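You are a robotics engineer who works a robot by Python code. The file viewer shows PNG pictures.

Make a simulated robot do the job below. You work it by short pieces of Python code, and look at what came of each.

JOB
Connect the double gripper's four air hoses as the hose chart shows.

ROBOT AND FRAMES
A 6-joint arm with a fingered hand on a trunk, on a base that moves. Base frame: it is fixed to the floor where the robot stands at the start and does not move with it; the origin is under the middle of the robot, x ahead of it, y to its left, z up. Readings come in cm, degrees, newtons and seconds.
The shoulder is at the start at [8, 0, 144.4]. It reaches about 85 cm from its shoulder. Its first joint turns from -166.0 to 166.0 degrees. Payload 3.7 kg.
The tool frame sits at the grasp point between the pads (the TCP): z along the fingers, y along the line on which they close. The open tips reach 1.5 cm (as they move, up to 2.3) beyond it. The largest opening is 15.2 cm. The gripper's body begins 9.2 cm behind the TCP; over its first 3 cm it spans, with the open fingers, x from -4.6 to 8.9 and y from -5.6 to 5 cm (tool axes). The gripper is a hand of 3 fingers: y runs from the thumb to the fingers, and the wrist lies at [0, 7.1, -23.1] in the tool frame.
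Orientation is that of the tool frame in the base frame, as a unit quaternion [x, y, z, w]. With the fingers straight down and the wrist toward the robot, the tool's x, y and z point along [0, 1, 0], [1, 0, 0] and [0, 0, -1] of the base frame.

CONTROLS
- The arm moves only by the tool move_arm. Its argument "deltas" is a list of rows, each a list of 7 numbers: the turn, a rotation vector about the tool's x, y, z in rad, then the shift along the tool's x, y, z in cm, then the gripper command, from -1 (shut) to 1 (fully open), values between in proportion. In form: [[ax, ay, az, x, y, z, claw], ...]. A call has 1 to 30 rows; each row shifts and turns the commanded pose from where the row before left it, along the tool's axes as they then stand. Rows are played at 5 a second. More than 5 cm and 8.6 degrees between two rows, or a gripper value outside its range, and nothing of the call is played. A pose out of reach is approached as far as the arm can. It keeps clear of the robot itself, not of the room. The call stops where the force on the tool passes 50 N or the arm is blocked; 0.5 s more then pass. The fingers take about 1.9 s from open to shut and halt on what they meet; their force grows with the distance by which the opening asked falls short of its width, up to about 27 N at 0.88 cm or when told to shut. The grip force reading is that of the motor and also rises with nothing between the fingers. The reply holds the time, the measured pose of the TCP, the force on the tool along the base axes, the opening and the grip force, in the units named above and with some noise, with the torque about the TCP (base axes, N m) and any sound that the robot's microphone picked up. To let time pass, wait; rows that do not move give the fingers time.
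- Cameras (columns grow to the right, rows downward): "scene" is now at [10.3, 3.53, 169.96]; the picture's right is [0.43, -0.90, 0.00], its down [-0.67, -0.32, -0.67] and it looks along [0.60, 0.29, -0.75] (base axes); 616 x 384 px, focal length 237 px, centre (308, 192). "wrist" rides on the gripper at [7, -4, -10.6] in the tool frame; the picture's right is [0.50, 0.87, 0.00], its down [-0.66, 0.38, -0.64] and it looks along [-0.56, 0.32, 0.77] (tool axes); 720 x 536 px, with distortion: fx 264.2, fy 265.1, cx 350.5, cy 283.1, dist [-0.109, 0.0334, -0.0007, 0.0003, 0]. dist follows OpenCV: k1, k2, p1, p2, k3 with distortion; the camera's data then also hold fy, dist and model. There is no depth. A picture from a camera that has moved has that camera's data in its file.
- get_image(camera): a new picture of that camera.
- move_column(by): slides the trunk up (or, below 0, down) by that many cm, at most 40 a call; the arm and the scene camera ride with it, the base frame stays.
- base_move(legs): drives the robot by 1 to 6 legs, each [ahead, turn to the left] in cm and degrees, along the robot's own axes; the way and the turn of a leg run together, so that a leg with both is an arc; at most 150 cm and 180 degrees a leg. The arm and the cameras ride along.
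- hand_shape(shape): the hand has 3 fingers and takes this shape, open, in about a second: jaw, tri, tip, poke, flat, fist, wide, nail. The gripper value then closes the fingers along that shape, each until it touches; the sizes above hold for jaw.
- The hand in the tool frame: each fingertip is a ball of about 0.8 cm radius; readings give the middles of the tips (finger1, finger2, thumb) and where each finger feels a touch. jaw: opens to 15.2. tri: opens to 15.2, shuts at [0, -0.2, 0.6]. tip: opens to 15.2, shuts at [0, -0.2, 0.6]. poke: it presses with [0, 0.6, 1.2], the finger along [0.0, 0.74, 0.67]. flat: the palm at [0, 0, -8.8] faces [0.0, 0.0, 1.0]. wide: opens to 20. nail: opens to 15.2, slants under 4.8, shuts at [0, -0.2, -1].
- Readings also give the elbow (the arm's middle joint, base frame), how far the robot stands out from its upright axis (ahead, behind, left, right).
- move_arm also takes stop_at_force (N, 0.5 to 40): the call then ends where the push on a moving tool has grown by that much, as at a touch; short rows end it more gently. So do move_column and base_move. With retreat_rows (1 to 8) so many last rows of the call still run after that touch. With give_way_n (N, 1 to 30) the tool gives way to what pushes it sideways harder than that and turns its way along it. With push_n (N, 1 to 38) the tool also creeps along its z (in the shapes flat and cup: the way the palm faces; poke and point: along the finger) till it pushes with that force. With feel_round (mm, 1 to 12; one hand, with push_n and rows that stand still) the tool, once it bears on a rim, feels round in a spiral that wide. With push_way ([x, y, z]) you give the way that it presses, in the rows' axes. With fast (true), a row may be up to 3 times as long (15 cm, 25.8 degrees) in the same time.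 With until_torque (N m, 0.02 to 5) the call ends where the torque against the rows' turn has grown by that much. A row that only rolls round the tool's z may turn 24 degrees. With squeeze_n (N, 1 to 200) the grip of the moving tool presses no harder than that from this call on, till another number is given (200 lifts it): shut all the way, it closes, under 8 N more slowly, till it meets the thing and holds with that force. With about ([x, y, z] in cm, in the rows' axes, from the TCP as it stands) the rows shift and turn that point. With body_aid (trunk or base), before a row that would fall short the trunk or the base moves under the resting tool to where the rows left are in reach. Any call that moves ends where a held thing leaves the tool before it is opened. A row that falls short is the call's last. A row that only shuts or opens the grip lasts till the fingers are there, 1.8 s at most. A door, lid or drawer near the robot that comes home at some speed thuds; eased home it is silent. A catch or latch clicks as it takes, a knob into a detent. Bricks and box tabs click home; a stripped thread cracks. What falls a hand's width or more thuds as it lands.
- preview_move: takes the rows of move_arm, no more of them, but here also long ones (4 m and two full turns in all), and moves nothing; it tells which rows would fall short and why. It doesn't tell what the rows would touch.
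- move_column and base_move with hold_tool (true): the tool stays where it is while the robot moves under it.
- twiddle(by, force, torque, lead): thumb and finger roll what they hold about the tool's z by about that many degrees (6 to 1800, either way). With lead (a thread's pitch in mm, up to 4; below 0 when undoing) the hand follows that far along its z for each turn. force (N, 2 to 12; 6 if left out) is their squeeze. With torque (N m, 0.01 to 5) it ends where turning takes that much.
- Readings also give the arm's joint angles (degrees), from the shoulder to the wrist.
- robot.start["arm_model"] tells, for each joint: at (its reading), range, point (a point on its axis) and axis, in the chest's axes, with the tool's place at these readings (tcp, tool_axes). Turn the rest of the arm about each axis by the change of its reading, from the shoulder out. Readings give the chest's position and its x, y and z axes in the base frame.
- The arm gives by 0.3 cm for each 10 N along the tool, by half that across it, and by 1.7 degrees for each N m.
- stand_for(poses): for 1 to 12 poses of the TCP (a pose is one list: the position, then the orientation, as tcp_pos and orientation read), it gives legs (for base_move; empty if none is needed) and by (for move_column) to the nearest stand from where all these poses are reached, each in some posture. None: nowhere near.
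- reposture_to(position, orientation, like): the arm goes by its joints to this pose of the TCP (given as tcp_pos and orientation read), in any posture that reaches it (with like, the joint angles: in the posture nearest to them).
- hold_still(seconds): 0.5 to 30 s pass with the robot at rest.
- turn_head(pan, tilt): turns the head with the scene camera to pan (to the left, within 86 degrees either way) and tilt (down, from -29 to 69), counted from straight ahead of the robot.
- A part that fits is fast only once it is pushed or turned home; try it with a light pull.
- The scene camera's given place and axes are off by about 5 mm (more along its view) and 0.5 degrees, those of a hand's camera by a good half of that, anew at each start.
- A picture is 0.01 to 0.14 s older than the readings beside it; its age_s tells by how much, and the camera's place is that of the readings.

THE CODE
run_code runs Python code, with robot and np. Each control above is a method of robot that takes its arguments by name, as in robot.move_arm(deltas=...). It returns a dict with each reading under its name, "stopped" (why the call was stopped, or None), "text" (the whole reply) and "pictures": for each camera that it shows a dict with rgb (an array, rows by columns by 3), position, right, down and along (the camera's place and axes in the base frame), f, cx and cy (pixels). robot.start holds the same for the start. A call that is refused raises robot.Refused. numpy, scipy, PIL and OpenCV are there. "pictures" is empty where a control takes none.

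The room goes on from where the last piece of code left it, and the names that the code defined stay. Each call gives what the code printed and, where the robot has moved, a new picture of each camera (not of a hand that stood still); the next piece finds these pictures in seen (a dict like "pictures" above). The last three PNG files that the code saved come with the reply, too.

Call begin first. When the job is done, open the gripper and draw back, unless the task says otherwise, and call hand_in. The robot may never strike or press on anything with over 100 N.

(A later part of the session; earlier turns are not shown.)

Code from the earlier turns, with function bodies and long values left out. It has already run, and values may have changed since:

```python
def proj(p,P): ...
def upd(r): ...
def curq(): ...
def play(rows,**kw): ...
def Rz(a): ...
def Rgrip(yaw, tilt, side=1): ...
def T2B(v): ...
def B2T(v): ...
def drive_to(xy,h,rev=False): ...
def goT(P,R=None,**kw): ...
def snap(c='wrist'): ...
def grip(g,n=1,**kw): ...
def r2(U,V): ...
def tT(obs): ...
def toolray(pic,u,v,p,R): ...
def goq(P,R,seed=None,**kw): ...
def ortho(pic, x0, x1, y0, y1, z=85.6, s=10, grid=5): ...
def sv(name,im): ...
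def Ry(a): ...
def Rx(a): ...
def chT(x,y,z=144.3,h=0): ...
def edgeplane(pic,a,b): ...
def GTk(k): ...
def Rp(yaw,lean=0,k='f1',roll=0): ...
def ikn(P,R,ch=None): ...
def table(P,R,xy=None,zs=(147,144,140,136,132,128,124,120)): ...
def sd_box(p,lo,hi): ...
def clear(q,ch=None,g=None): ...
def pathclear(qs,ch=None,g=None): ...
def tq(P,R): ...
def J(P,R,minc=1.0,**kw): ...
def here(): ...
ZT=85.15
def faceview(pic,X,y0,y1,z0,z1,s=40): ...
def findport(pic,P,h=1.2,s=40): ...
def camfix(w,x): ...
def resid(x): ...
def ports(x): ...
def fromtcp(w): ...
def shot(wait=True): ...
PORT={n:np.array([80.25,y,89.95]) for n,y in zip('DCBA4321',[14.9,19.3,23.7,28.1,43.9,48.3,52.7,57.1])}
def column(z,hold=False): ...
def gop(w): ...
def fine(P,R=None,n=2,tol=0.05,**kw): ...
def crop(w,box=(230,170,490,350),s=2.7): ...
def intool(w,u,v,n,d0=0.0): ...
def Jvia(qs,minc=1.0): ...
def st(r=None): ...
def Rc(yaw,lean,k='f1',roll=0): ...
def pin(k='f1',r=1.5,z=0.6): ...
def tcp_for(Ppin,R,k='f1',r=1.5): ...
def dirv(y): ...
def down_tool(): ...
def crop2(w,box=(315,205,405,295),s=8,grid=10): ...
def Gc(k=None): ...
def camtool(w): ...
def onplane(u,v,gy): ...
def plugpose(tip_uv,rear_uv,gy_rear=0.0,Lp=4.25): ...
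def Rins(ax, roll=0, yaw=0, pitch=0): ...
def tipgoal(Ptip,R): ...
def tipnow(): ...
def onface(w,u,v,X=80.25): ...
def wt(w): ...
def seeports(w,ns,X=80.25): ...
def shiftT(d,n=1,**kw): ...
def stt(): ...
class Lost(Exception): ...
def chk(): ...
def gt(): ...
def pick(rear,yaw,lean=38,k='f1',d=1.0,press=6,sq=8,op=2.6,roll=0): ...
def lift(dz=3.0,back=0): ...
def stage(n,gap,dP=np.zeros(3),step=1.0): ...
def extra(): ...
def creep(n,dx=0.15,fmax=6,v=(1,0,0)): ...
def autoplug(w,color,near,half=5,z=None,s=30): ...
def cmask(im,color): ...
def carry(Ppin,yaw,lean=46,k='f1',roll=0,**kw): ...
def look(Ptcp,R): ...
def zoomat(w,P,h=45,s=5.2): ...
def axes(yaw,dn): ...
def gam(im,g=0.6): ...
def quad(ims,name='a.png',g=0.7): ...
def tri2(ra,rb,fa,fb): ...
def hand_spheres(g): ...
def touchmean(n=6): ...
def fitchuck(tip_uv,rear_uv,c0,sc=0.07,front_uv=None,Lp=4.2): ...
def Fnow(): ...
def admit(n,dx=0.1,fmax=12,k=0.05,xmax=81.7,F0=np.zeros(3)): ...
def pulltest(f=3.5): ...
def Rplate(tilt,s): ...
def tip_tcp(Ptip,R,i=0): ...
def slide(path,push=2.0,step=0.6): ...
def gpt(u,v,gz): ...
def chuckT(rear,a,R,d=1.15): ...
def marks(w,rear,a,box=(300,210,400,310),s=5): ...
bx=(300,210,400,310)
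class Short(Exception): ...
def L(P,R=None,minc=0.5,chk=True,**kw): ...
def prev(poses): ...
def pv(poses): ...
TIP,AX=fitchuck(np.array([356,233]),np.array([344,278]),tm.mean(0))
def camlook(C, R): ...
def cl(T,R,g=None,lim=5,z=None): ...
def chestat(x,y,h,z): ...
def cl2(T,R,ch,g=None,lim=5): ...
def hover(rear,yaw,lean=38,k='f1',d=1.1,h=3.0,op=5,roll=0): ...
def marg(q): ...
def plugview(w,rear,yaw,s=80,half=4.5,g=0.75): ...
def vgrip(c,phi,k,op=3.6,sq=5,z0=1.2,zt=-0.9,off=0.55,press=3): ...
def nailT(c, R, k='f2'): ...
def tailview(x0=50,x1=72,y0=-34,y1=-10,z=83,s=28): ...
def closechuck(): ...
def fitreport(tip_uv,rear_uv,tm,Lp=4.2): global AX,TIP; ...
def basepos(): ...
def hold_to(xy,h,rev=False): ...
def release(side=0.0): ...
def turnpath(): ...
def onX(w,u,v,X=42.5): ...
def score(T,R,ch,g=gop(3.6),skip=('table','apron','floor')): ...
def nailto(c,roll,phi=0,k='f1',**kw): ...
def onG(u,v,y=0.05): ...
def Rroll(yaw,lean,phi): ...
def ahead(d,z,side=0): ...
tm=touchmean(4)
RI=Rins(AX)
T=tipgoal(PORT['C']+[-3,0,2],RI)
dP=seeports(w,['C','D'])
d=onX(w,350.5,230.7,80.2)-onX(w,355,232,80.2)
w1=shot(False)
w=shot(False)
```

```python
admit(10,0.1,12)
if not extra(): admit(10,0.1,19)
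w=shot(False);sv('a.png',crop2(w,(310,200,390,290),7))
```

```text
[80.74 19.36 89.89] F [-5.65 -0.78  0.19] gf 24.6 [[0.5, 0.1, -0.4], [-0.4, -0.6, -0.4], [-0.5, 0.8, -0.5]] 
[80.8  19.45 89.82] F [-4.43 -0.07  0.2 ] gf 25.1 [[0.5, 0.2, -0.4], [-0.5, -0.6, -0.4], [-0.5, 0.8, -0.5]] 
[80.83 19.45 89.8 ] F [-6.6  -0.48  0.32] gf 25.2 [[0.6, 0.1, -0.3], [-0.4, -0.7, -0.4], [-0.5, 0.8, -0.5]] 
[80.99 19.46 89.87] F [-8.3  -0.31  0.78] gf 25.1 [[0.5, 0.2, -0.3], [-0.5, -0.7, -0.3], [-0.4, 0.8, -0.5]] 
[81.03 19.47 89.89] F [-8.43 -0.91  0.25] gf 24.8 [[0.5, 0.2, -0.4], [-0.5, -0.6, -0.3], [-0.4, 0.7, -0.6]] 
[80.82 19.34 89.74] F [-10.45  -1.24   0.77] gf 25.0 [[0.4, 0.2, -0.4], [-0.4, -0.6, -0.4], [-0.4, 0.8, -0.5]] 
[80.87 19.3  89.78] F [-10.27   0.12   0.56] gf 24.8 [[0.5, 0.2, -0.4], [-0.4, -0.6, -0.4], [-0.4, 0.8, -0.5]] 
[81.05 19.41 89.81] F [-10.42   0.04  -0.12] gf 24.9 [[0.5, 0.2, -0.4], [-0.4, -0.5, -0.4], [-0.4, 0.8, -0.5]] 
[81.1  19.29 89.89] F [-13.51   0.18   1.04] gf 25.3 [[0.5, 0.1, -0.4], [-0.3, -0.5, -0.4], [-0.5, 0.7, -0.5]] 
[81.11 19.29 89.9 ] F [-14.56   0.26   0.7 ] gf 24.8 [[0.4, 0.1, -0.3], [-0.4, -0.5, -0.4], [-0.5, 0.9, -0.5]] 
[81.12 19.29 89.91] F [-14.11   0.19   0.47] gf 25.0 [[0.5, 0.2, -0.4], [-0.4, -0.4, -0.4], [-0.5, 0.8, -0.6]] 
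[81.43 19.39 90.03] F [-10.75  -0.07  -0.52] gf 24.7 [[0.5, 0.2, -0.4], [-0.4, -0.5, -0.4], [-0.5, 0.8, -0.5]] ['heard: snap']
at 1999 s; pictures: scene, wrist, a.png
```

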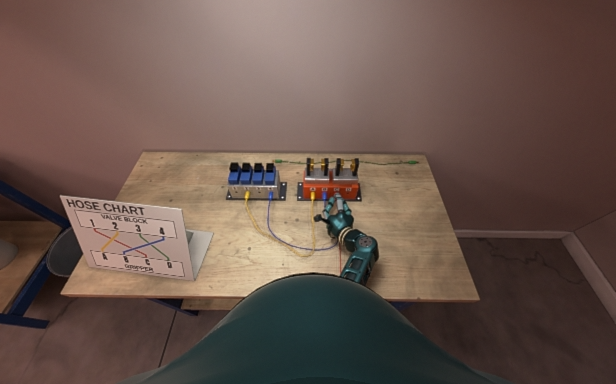

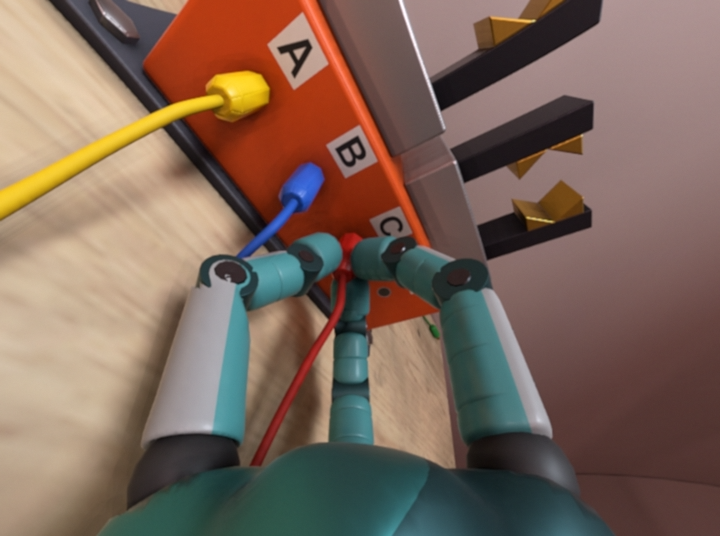

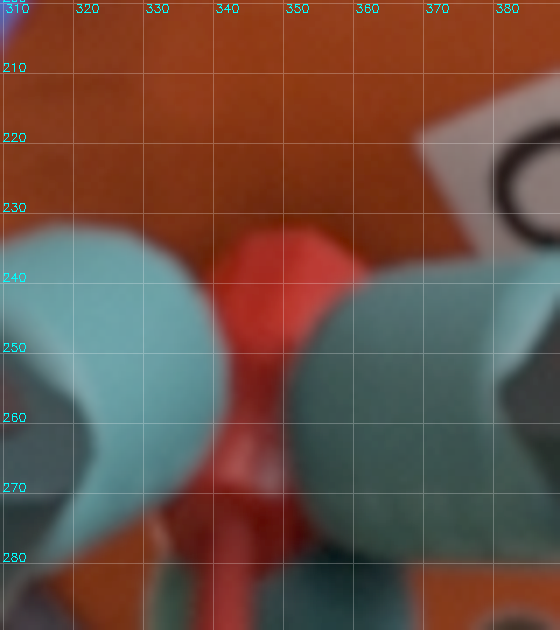

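```python
pulltest(3)
release(0)
w=shot();sv('a.png',gam(w['rgb'],0.8));print(here())
```

```text
pull [81.42 19.38 90.04] [-8.21 -0.29 -0.82] 
 pull [81.41 19.35 90.04] [-5.62  0.73 -0.76] 
 pull [81.4  19.35 90.08] [-2.53  0.26 -1.33] 
 pull [81.23 19.43 90.  ] [-1.41  0.41 -1.83] 
 pull [81.2  19.43 90.04] [ 0.88  0.03 -1.82] 
 pull [81.28 19.43 90.02] [ 1.48 -0.01 -0.05] 
 pull [81.29 19.42 89.99] [ 3.52  0.32 -0.03] 
  G tips [[2.29, -0.06, -0.59], [-1.12, -1.95, -0.63], [-1.14, 2.05, -0.56]] touch [] op 3.01 gf 0.2 F [ 0.88 -0.02  0.23] z 90.42
None [ 0.2  -1.25  0.8 ]
None [-0.3   0.66 -0.4 ]
None [-0.02  0.51  0.6 ]
[71.15 19.32 99.96]
at 2017 s; pictures: scene, wrist, a.png
```

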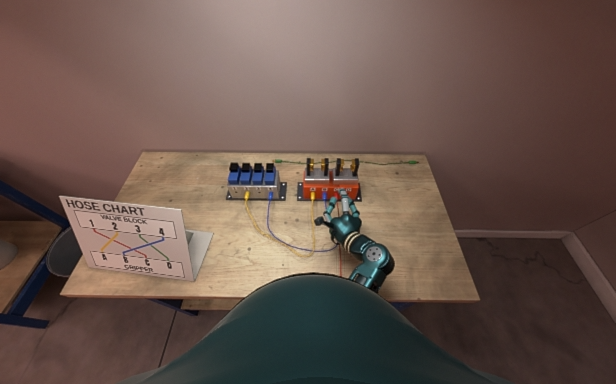

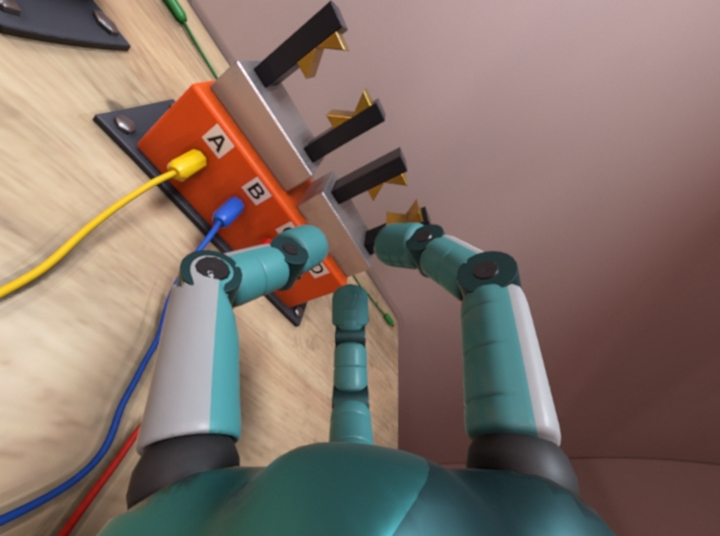

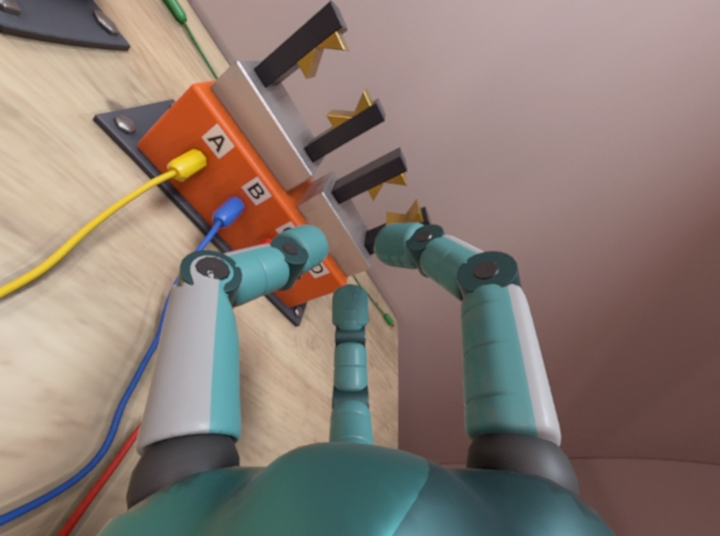

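```python
est=np.array([42.2,20,64]);n=dirv(200);Rk=Rc(200,-40)
by_=basepos()[0][1]
back=[([70,20,101],360,78)]+turnpath()[::-1]+[([38,by_-18,92],210,-12),([34,17,90],205,-20)]
for P_,y_,l_ in back: print(P_,y_,l_,cl(P_,Rc(y_,l_),gop(3),z=146.5))
for P_ in ([34,17,80],est+4.5*n+[0,0,4.5],est+4.5*n+[0,0,-0.5],est+[0,0,-0.7]):
    print([ (z_,cl(P_,Rk,gop(3),z=z_)) for z_ in (131,138)])
```

```text
[70, 20, 101] 360 78 m17 [ 35.  -6.  97.  60. -76.  -7.]{}
[66, np.float64(27.808381039884075), 103] 335 70 m1 [ -6. -19. 119.  12. -45.  66.]{}
[62, np.float64(15.808381039884075), 102] 300 62 m6 [  0. -15. 120. -13. -56. 104.]{}
[57, np.float64(5.808381039884075), 100] 270 48 m16 [ 19.  -6. 116. -10. -70. 117.]{}
[52, np.float64(3.8083810398840754), 98] 245 30 m21 [ 33.  -2. 116.  -2. -80. 134.]{}
[48, np.float64(5.808381039884075), 96] 225 10 m16 [ 47.  -6. 119.  11. -79. 147.]{}
[42, np.float64(9.808381039884075), 94] 217 0 m9 [ 62. -19. 125.  24. -74. 142.]{}
[38, np.float64(10.908381039884077), 92] 210 -12 m15 [ 87. -22. 120.  43. -79. 127.]{}
[34, 17, 90] 205 -20 m22 [117. -30. 117.  52. -93. 106.]{}
[(131, 'm0 [ 134.  -23.  114.   66. -115.  118.]{}'), (138, 'm7 [ 134.  -20.   97.   61. -108.  104.]{}')]
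[(131, 'm20 [125. -22.  87.  62. -95.  97.]{}'), (138, 'm22 [125. -13.  61.  62. -87.  82.]{}')]
[(131, 'm24 [125. -16.  70.  62. -90.  87.]{}'), (138, 'm11 [125.   2.  24.  65. -77.  62.]{}')]
[(131, "m22 [109. -21.  72.  72. -77.  90.]{'apron': 3.4}"), (138, "m16 [109.  -4.  30.  79. -71.  65.]{'apron': 3.4}")]
at 2017 s; pictures: none, as the robot has not moved
```

```python
column(146.5,hold=True)
back[1]=([69,22,103],335,70);back[2]=([64,13,102],300,62)
print(pv([(P_,Rc(y_,l_)) for P_,y_,l_ in back]))
for P_,y_,l_ in back: L(P_,Rc(y_,l_),step=3,astep=7)
L([36,16.5,78],Rc(200,-34),step=2.5);column(134,hold=True)
VA=look(est+4.5*n+[0,0,4.5],Rk);sv('a.png',gam(VA['rgb'],0.6));print(here())
```

```text
OK
off by [ 0.21 -0.14 -0.22] 0.3
off by [-0.31 -0.27 -0.08] 0.3
[37.66 18.23 68.47]
at 2036 s; pictures: scene, wrist, a.png
```

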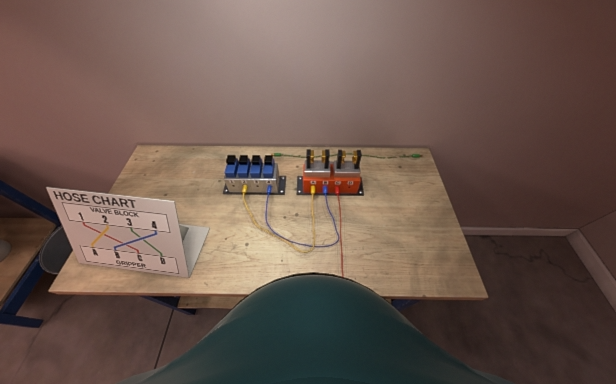

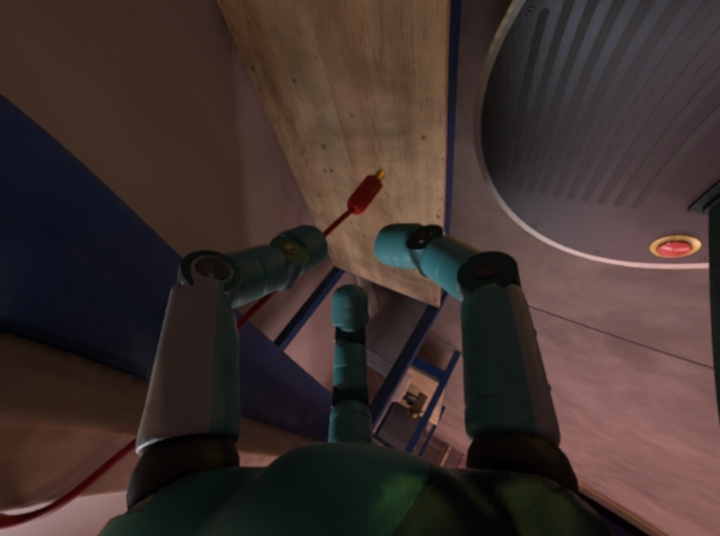

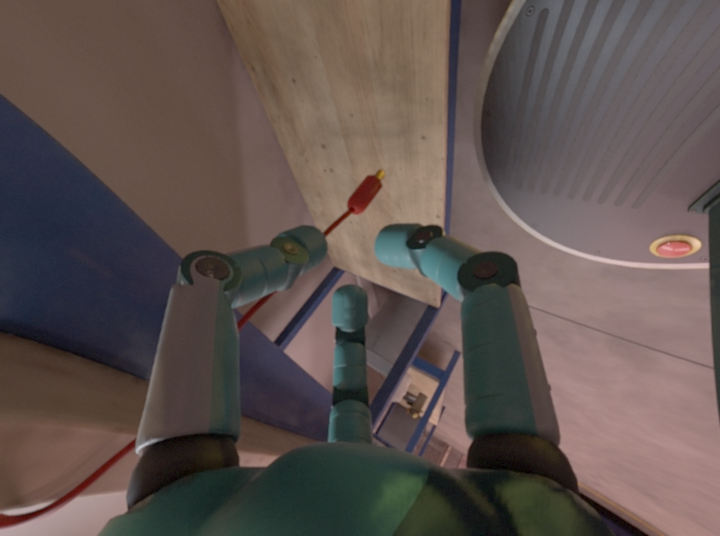

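```python
est=onX(VA,353,208,42.3);print(est)
column(131,hold=True)
VA=look(est+4.5*n+[0,0,4.5],Rk);VB=look(est+4.5*n+[0,0,-0.5],Rk)
sv('a.png',np.hstack([zoomat(VA,est+[0,0,-1.8]),zoomat(VB,est+[0,0,-1.8])]))
```

```text
[42.3  20.12 62.15]
at 2039 s; pictures: scene, wrist, a.png
```

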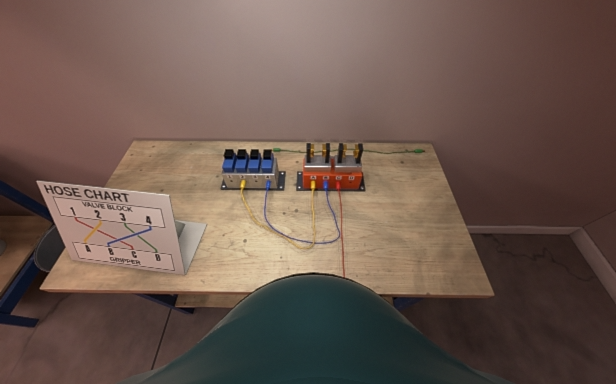

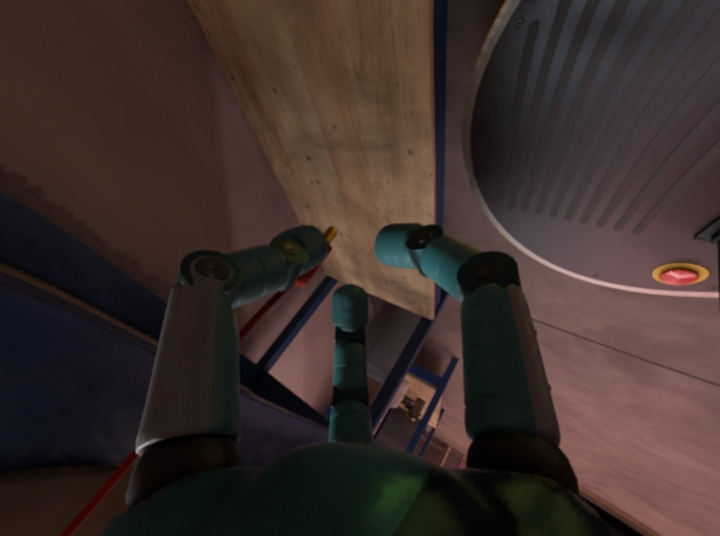

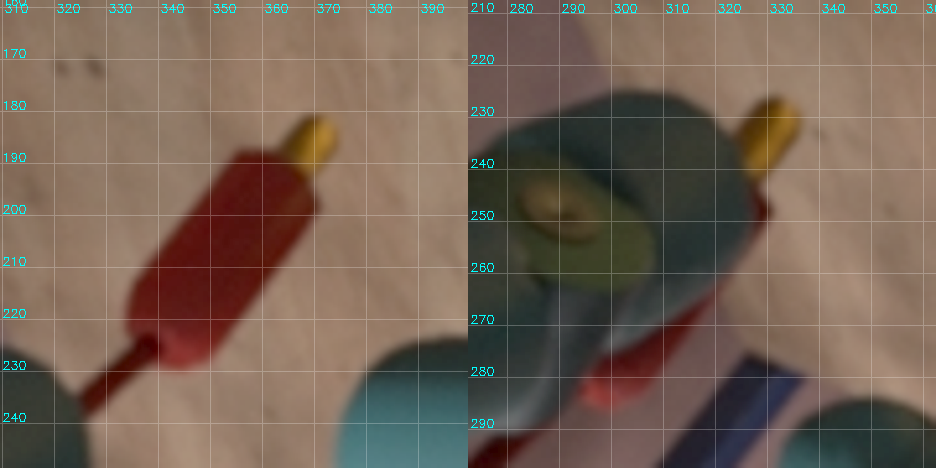

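```python
VB=look(est+2.6*n+[0,0,-0.8],Rk)
sv('a.png',np.hstack([zoomat(VA,est+[0,0,-1.8]),zoomat(VB,est+[0,0,-1.8])]))
```

```text
at 2041 s; pictures: scene, wrist, a.png
```

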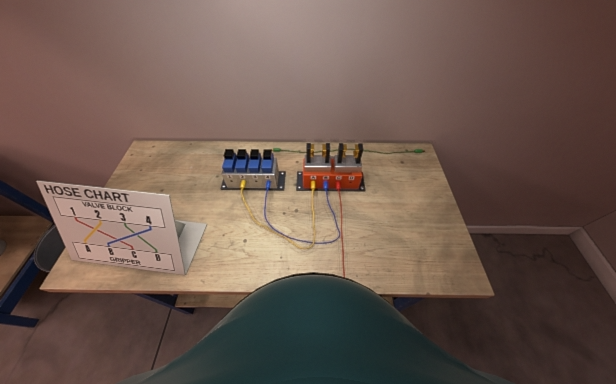

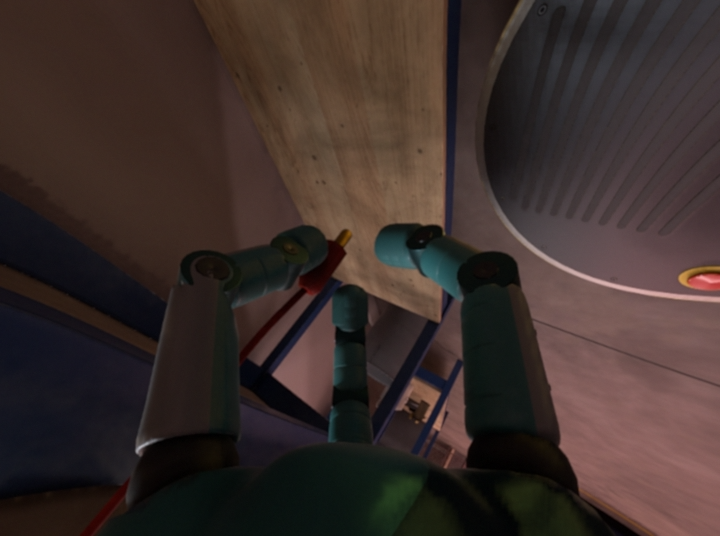

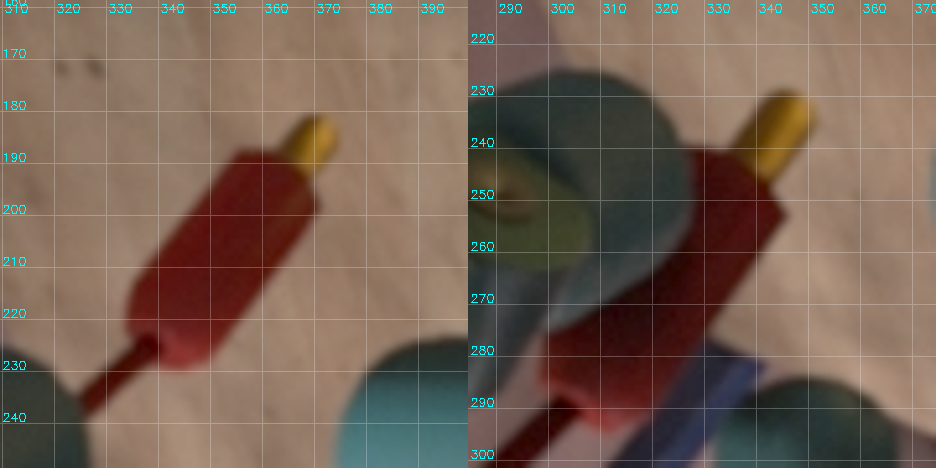

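```python
rear,yw,dn=tri2((339.5,224.5),(305,289),(371.5,183.5),(347.5,232))
a,_=axes(yw,dn)
Rk=Rc(200,-36);T=chuckT(rear,a,Rk,1.25)+0.25*n;print(T,cl(T,Rk,gop(3)),np.degrees(np.arccos(B2T(Rk[:,2])@a)))
L(T,Rk,chk=False,step=0.4,astep=1.5,stop_at_force=2.5);upd(robot.hold_still(seconds=0.5));print(here()-T)
if np.linalg.norm(here()-T)>0.1: shiftT((T-here())*0.8);upd(robot.hold_still(seconds=0.5));print(here()-T)
gt();w=shot();sv('a.png',marks(w,rear,a))
```

```text
[41.65 19.47 63.06] [[-0.6, -0.4], [0.8, 0.5]] [41.72 19.22 58.88] [[-0.7, -0.5], [0.9, 0.5]] len 4.19 yaw -73.3 down 86.4
[41.13 19.2  62.26] m22 [109. -20.  71.  70. -74.  89.]{'apron': 4.7} 36.36192938193773
[-0.2   0.11 -0.13]
[0.15 0.03 0.01]
  G tips [[2.29, -0.06, -0.59], [-1.12, -1.95, -0.63], [-1.09, 1.96, -0.6]] touch [] op 2.89 gf 0.0 F [-0.12  0.03  0.01] z 62.27
at 2044 s; pictures: scene, wrist, a.png
```

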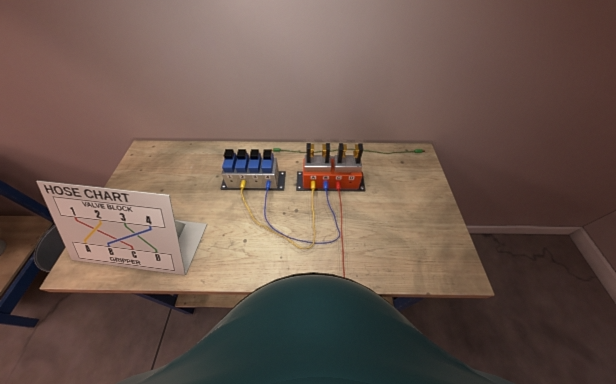

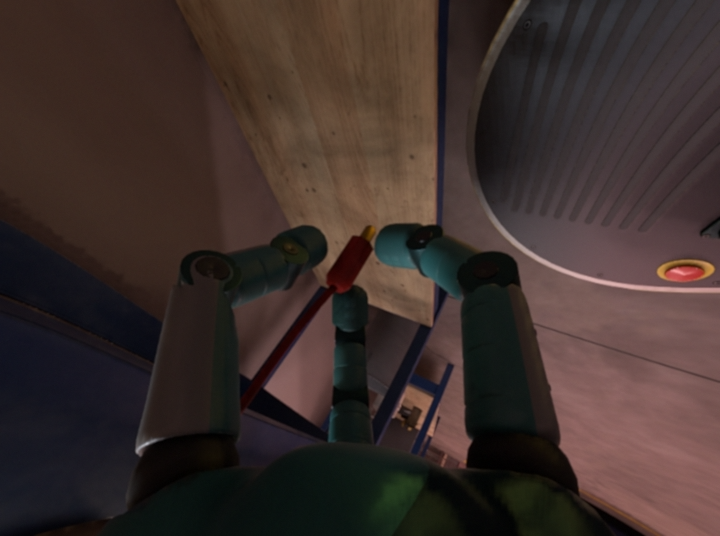

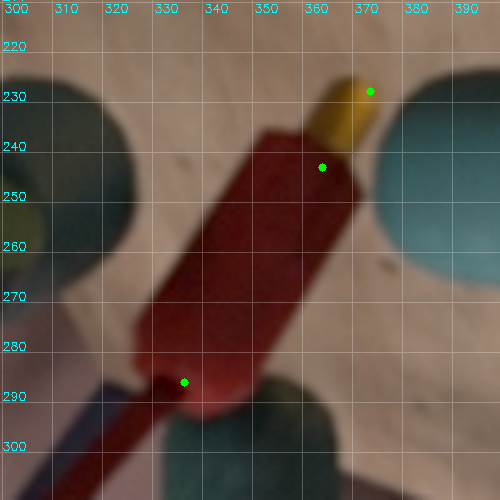

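```python
ims=closechuck()
grip(-1,5,squeeze_n=18);gt();ims.append(crop2(shot(),bx,5))
sv('a.png',np.hstack(ims));print(touchmean(2))
```

```text
G tips [[1.83, 0.03, -0.66], [-0.97, -1.66, -0.6], [-0.97, 1.69, -0.71]] touch [] op 2.0 gf 0.2 F [ 0.18  0.1  -0.04] z 62.27
  G tips [[1.44, -0.05, -0.55], [-0.68, -1.28, -0.58], [-0.61, 1.11, -0.67]] touch [[0.85, 0.23, -0.79], [-0.56, -0.63, -0.53], [-0.41, 0.71, -0.48]] op 1.19 gf 7.0 F [-0.08 -0.04 -0.05] z 62.27
  G tips [[1.27, -0.04, -0.47], [-0.69, -1.06, -0.46], [-0.61, 1.11, -0.67]] touch [[0.84, 0.15, -0.74], [-0.55, -0.65, -0.44], [-0.41, 0.71, -0.55]] op 1.22 gf 17.7 F [ 0.06  0.08 -0.13] z 62.27
[[ 0.82  0.19 -0.83]
 [-0.54 -0.64 -0.39]
 [-0.39  0.71 -0.53]]
at 2051 s; pictures: scene, wrist, a.png
```

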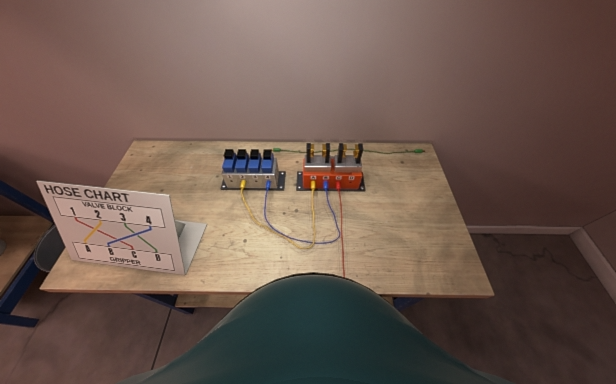

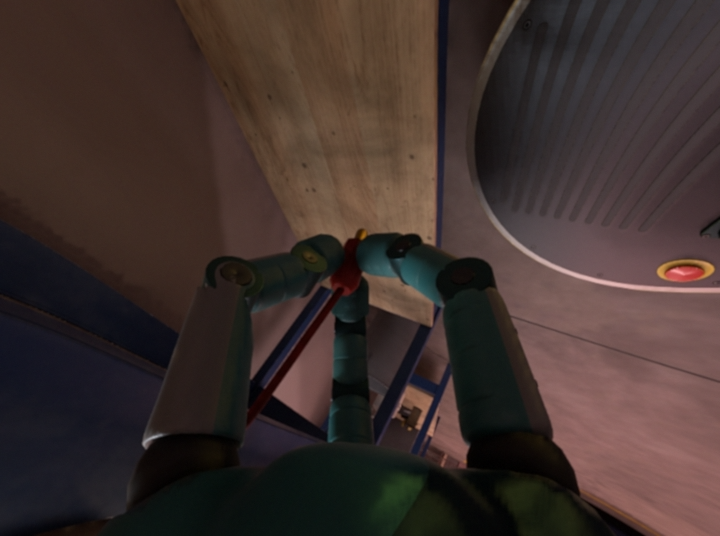

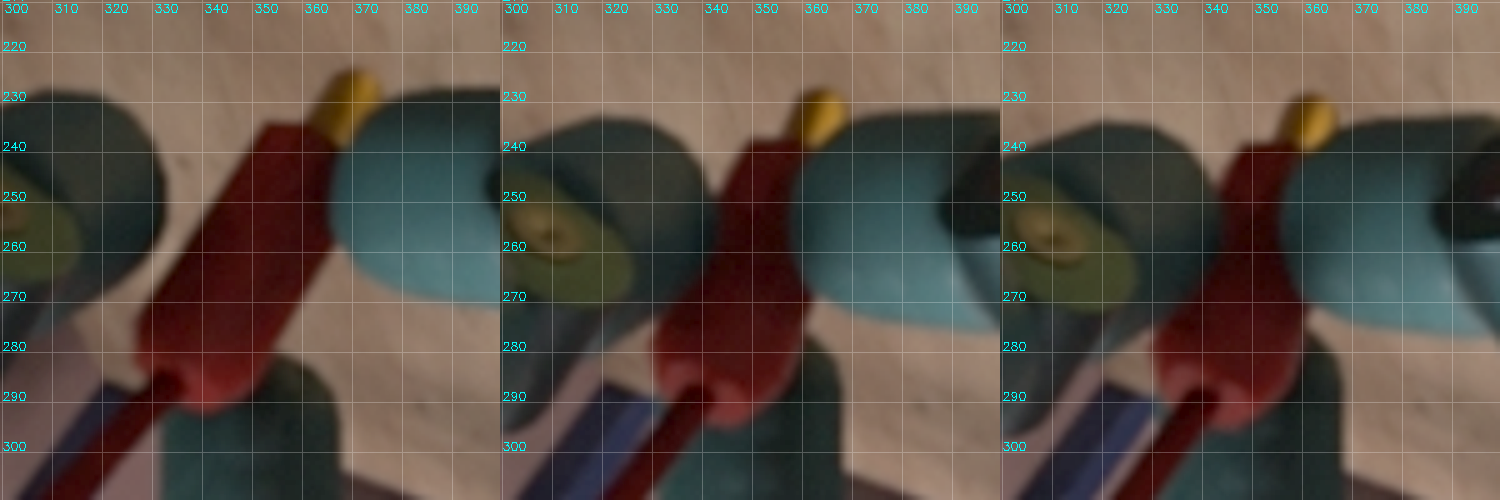

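```python
R1=Rc(0,82)
for b in [(18.35,28.9,0.8),(18.5,40,0),(18.5,48,0)]:
    print(b,[cl2(P_,R1,chestat(*b,138),gop(1.3),lim=8) for P_ in ([77.9,57.1,90.4],[73,57.1,92.4],[70,50,97])])
L([38,16.5,66],Rc(200,-32),step=1.2,chk=False);chk()
column(146.5);chk();gt();print(here())
path=[([38,by_-18,92],210,-12)]+turnpath()[:4]+[([64,13,102],300,62),([69,22,102],335,70),([70,34,99],360,78)]
print(pv([(P_,Rc(y_,l_)) for P_,y_,l_ in path]))
```

```text
(18.35, 28.9, 0.8) ["m35 [-36.  14.  65.   4. -14.  67.]{'table': 2.0, 'valve': 0.5, 'valve2': 2.0, 'valve3': 6.5, 'apron': 5.7, 'chart': 7.1}", "m27 [-41.   6.  80. -10. -22.  83.]{'table': 4.0, 'valve': 5.4, 'valve2': 5.8, 'apron': 7.7, 'chart': 3.4}", "m16 [-34.  -7. 104.   5. -33.  66.]{'chart': 5.1}"]
(18.5, 40, 0) ["m27 [-21.   4.  79.  42. -24.  25.]{'table': 2.0, 'valve': 0.5, 'valve2': 2.0, 'valve3': 6.5, 'apron': 5.7, 'chart': 7.1}", "m18 [-24.  -5.  93.  29. -26.  39.]{'table': 4.0, 'valve': 5.4, 'valve2': 5.8, 'apron': 7.7, 'chart': 3.4}", "m7 [-10. -14. 111.  39. -42.  28.]{'chart': 5.1}"]
(18.5, 48, 0) ["m24 [ -6.   0.  82.  56. -35.   6.]{'table': 2.0, 'valve': 0.5, 'valve2': 2.0, 'valve3': 6.5, 'apron': 5.7, 'chart': 7.1}", "m13 [ -7.  -9.  96.  50. -37.  14.]{'table': 4.0, 'valve': 5.4, 'valve2': 5.8, 'apron': 7.7, 'chart': 3.4}", "m7 [ 11. -14. 111.  54. -57.   9.]{'chart': 5.0}"]
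  G tips [[1.27, -0.04, -0.47], [-0.69, -1.06, -0.46], [-0.61, 1.11, -0.67]] touch [[0.75, 0.11, -0.7], [-0.55, -0.63, -0.43], [-0.42, 0.76, -0.52]] op 1.22 gf 18.2 F [-0.18  0.13  0.4 ] z 81.17
[37.95 16.58 81.17]
OK
at 2056 s; pictures: scene, wrist
```

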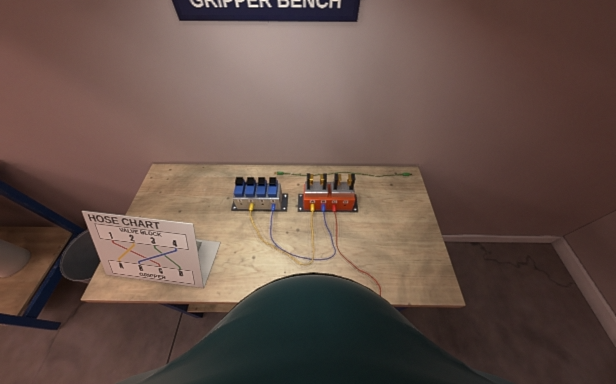

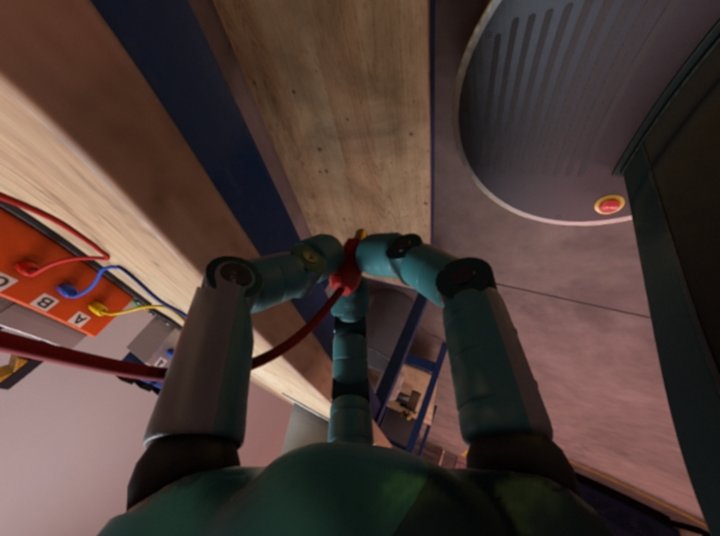

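```python
for P_,y_,l_ in path:
    L(P_,Rc(y_,l_),step=2.2,astep=5);chk()
gt();w=shot();sv('a.png',crop2(w,bx,6))
s=snap('scene');sv('b.png',gam(ortho(s,40,108,-10,90,z=ZT+0.5,s=11,grid=5),0.7))
```

```text
off by [-0.32  0.06  0.1 ] 0.3
  G tips [[1.21, 0.03, -0.47], [-0.69, -1.06, -0.46], [-0.61, 1.11, -0.67]] touch [[0.77, 0.23, -0.57], [-0.51, -0.52, -0.51], [-0.4, 0.71, -0.46]] op 1.21 gf 18.6 F [ 0.59  0.51 -0.3 ] z 99.07
at 2070 s; pictures: scene, wrist, a.png, b.png
```

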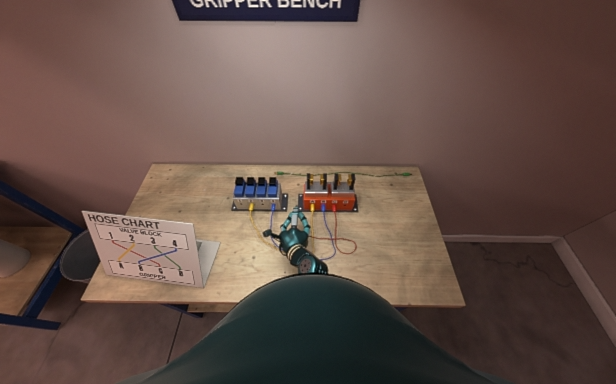

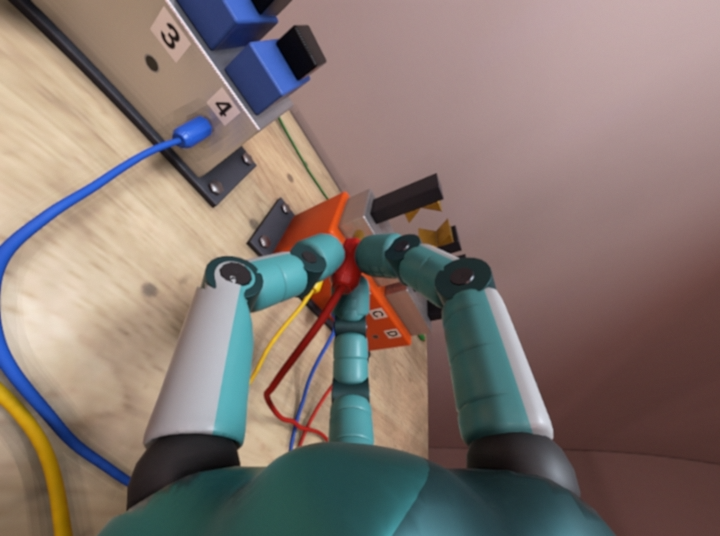

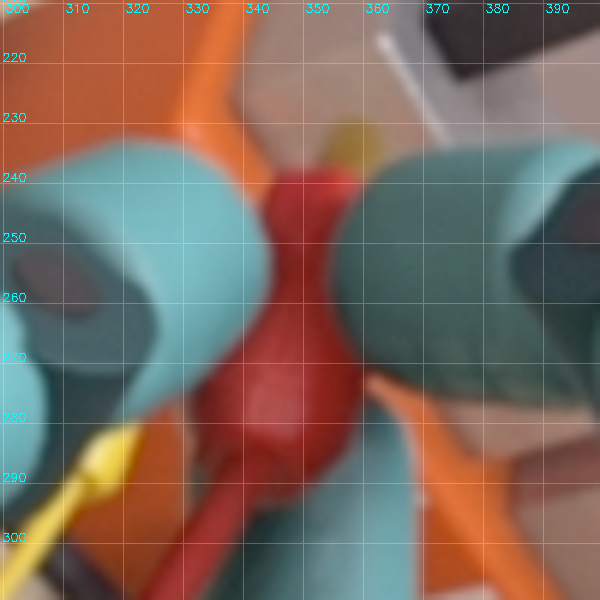

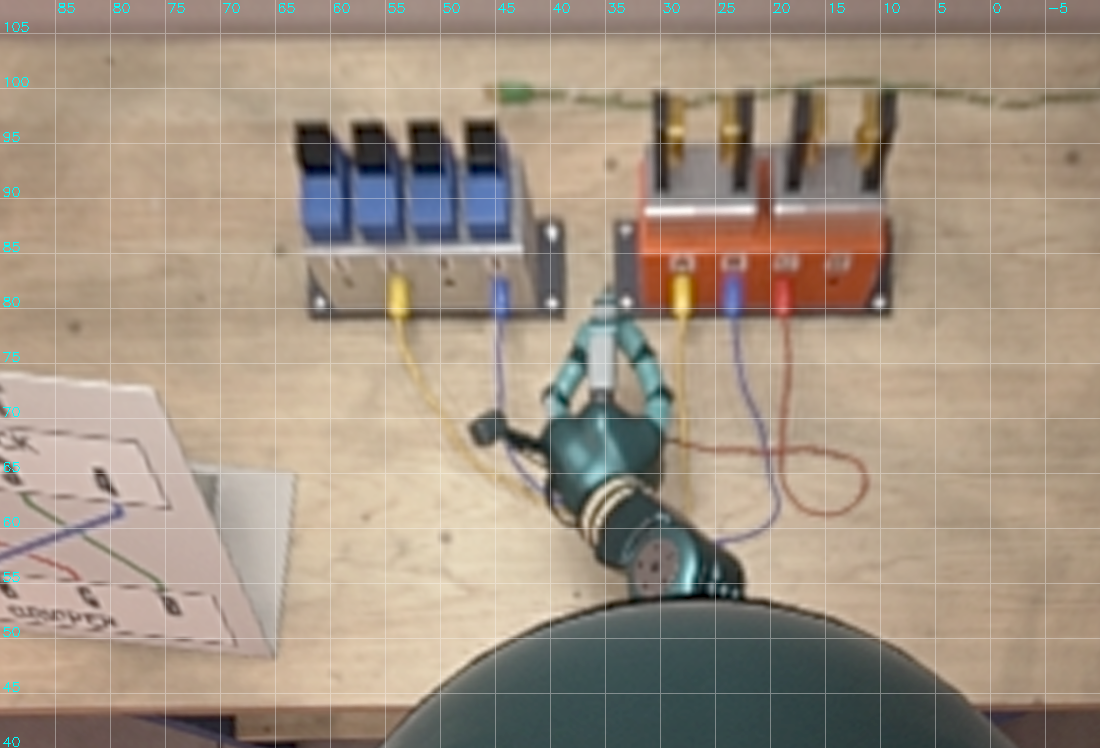

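```python
ims=[]
for P_ in ([70,40,103],[71,46,103]):
    L(P_,Rc(0,78),step=1.2);chk();upd(robot.hold_still(seconds=0.5));gt()
    ims.append(gam(ortho(snap('scene'),45,90,0,70,z=ZT+3,s=14,grid=5),0.7))
sv('b.png',np.vstack(ims))
```

```text
G tips [[1.21, 0.03, -0.47], [-0.69, -1.06, -0.46], [-0.61, 1.11, -0.67]] touch [[0.75, 0.2, -0.65], [-0.53, -0.5, -0.5], [-0.38, 0.66, -0.49]] op 1.21 gf 18.0 F [-0.06  0.35 -0.07] z 102.95
  G tips [[1.21, 0.03, -0.47], [-0.69, -1.06, -0.46], [-0.61, 1.11, -0.67]] touch [[0.73, 0.21, -0.6], [-0.46, -0.47, -0.5], [-0.41, 0.78, -0.51]] op 1.21 gf 17.6 F [-0.16  0.28 -0.25] z 102.96
at 2074 s; pictures: scene, wrist, b.png
```

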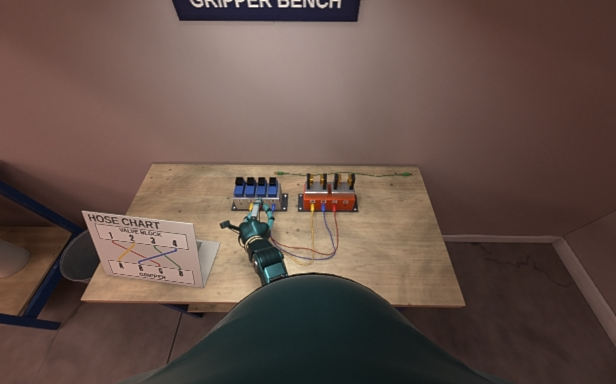

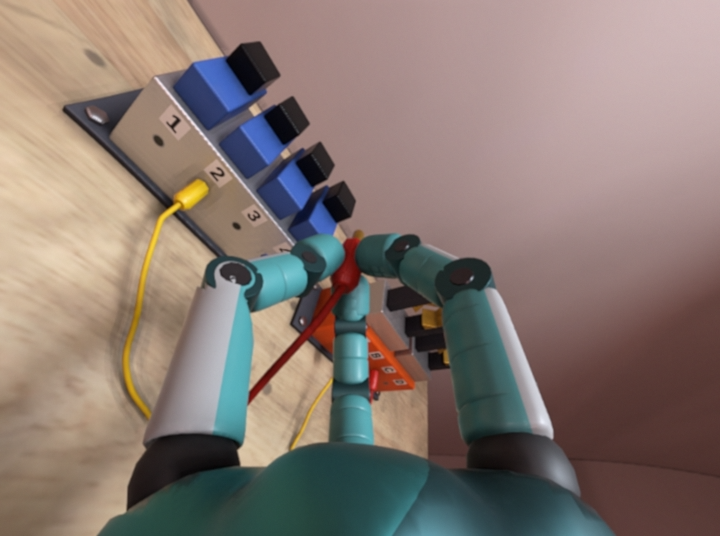

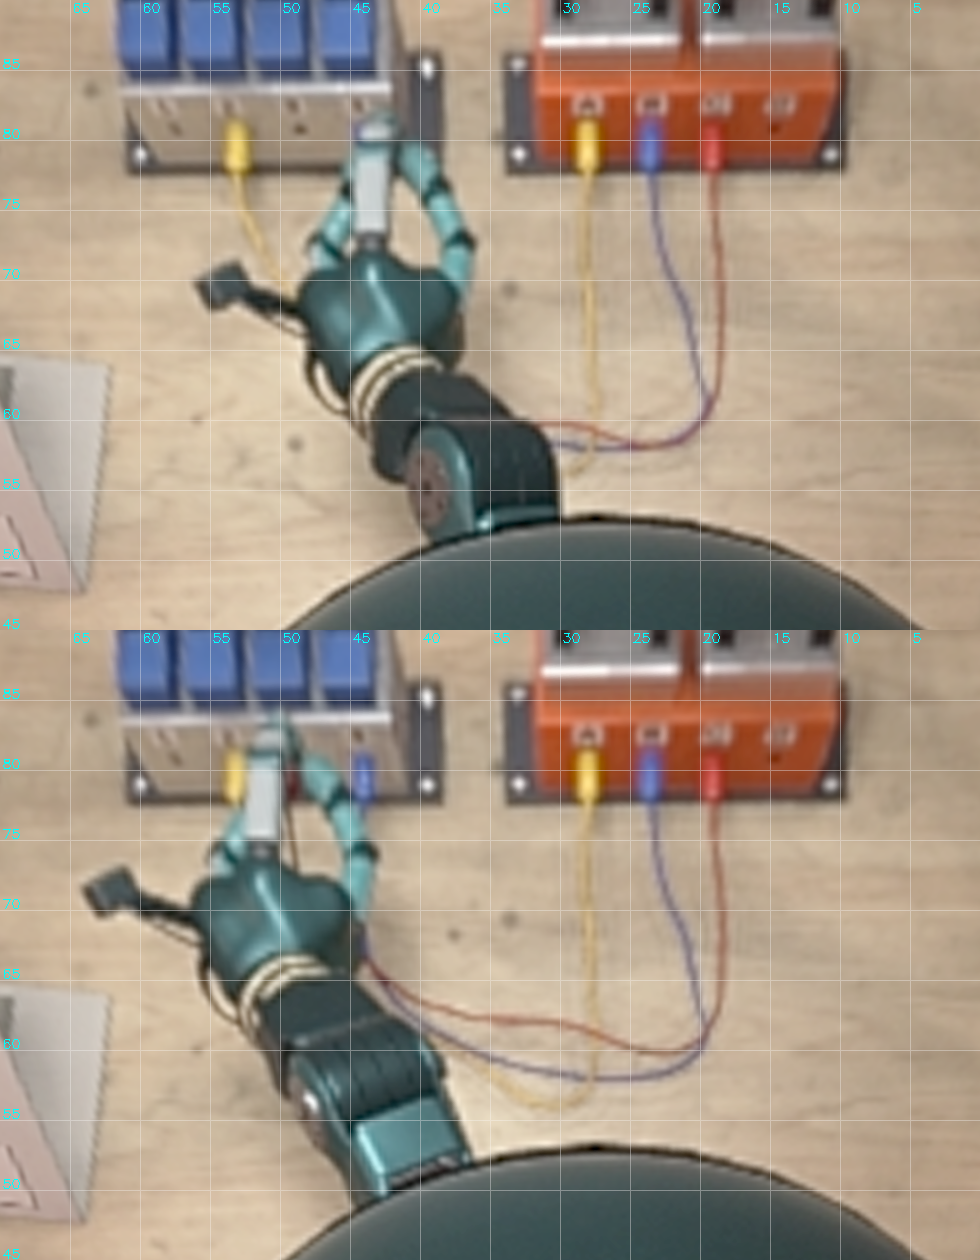

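```python
L([72,52,99],Rc(0,78),step=1.2);chk()
column(138,hold=True);chk()
grip(-1,4,squeeze_n=25);gt()
tm=touchmean(4);print(tm)
w=shot();sv('a.png',crop2(w,bx,7));print(seeports(w,['1','3']))
```

```text
G tips [[1.15, -0.04, -0.48], [-0.57, -1.02, -0.46], [-0.61, 1.11, -0.67]] touch [[0.65, 0.06, -0.53], [-0.52, -0.54, -0.41], [-0.42, 0.68, -0.47]] op 1.21 gf 24.5 F [ 0.09 -0.13 -0.13] z 99.01
[[ 0.63  0.11 -0.58]
 [-0.54 -0.5  -0.38]
 [-0.42  0.69 -0.47]]
{'1': array([ 0.  ,  0.14, -0.09])}
at 2082 s; pictures: scene, wrist, a.png
```

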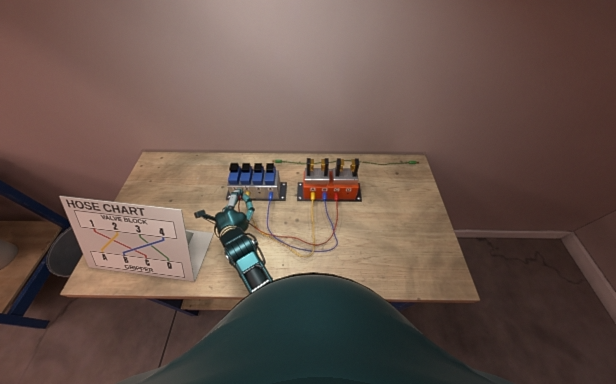

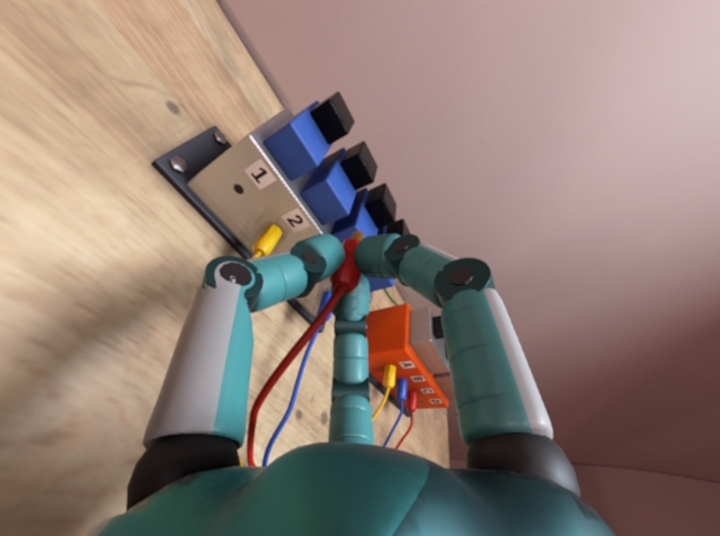

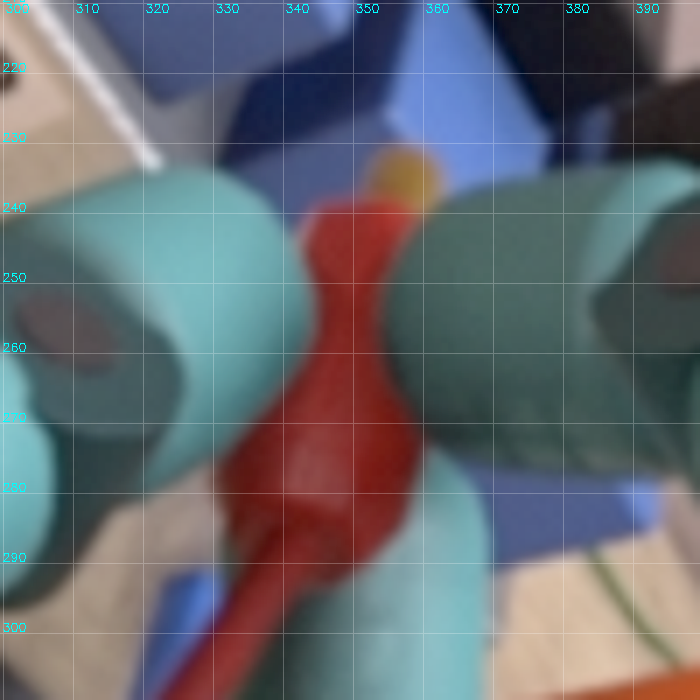

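```python
fitreport((357.8,235),(342,285.5),tm,4.25)
RI=Rins(AX);T=tipgoal(PORT['1']+[-3,0,2],RI);print(T,cl(T,RI,gop(1.3)),cl(tipgoal(PORT['1']+[1.25,0,0],RI),RI,gop(1.3)))
L(T,RI,step=1.0,astep=3);chk()
stage('1',1.8,step=0.5);stt()
w1=shot();dP=seeports(w1,['1']);print(dP)
stage('1',0.5,dP['1'],step=0.4);w=shot();stt()
sv('a.png',np.hstack([crop2(w1,(310,200,400,300),7),crop2(w,(310,200,400,300),7)]))
print(proj(wt(w),T2B(tipnow()+[0.5,0,0])),proj(wt(w),T2B(PORT['1']+dP['1'])))
```

```text
tip [ 0.57  0.02 -3.34] rear [-0.37  0.09  0.8 ] theta 77.2 yaw -1.1 res [-0.1  -0.03 -0.18 -0.05  0.45 -0.45] sd [0.05 0.05 0.01 0.01 0.09]
finger front beyond sleeve front: [-0.65 -0.99 -0.84]
[73.87 57.02 92.13] m28 [-39.   7.  82.   1. -28.  74.]{'table': 4.5, 'valve': 4.4, 'valve2': 4.9, 'chart': 4.3} m36 [-35.  14.  68.  11. -21.  62.]{'table': 2.5, 'valve': 0.2, 'valve2': 1.7}
tip [78.26 57.24 90.11] F [-0.18 -0.48  0.1 ] op 1.21 gf 25.1 touch [[0.62, 0.18, 0.61], [-0.76, 0.24, 0.47], [0.01, -0.8, 0.53]]  []
{'1': array([ 0.  , -0.08,  0.03])}
tip [79.71 57.03 90.03] F [ 0.18 -0.49 -0.06] op 1.19 gf 24.6 touch [[0.58, 0.21, 0.65], [-0.68, 0.18, 0.44], [-0.03, -0.8, 0.53]]  []
[[359.23 230.31]] [[358.72 230.38]]
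at 2090 s; pictures: scene, wrist, a.png
```

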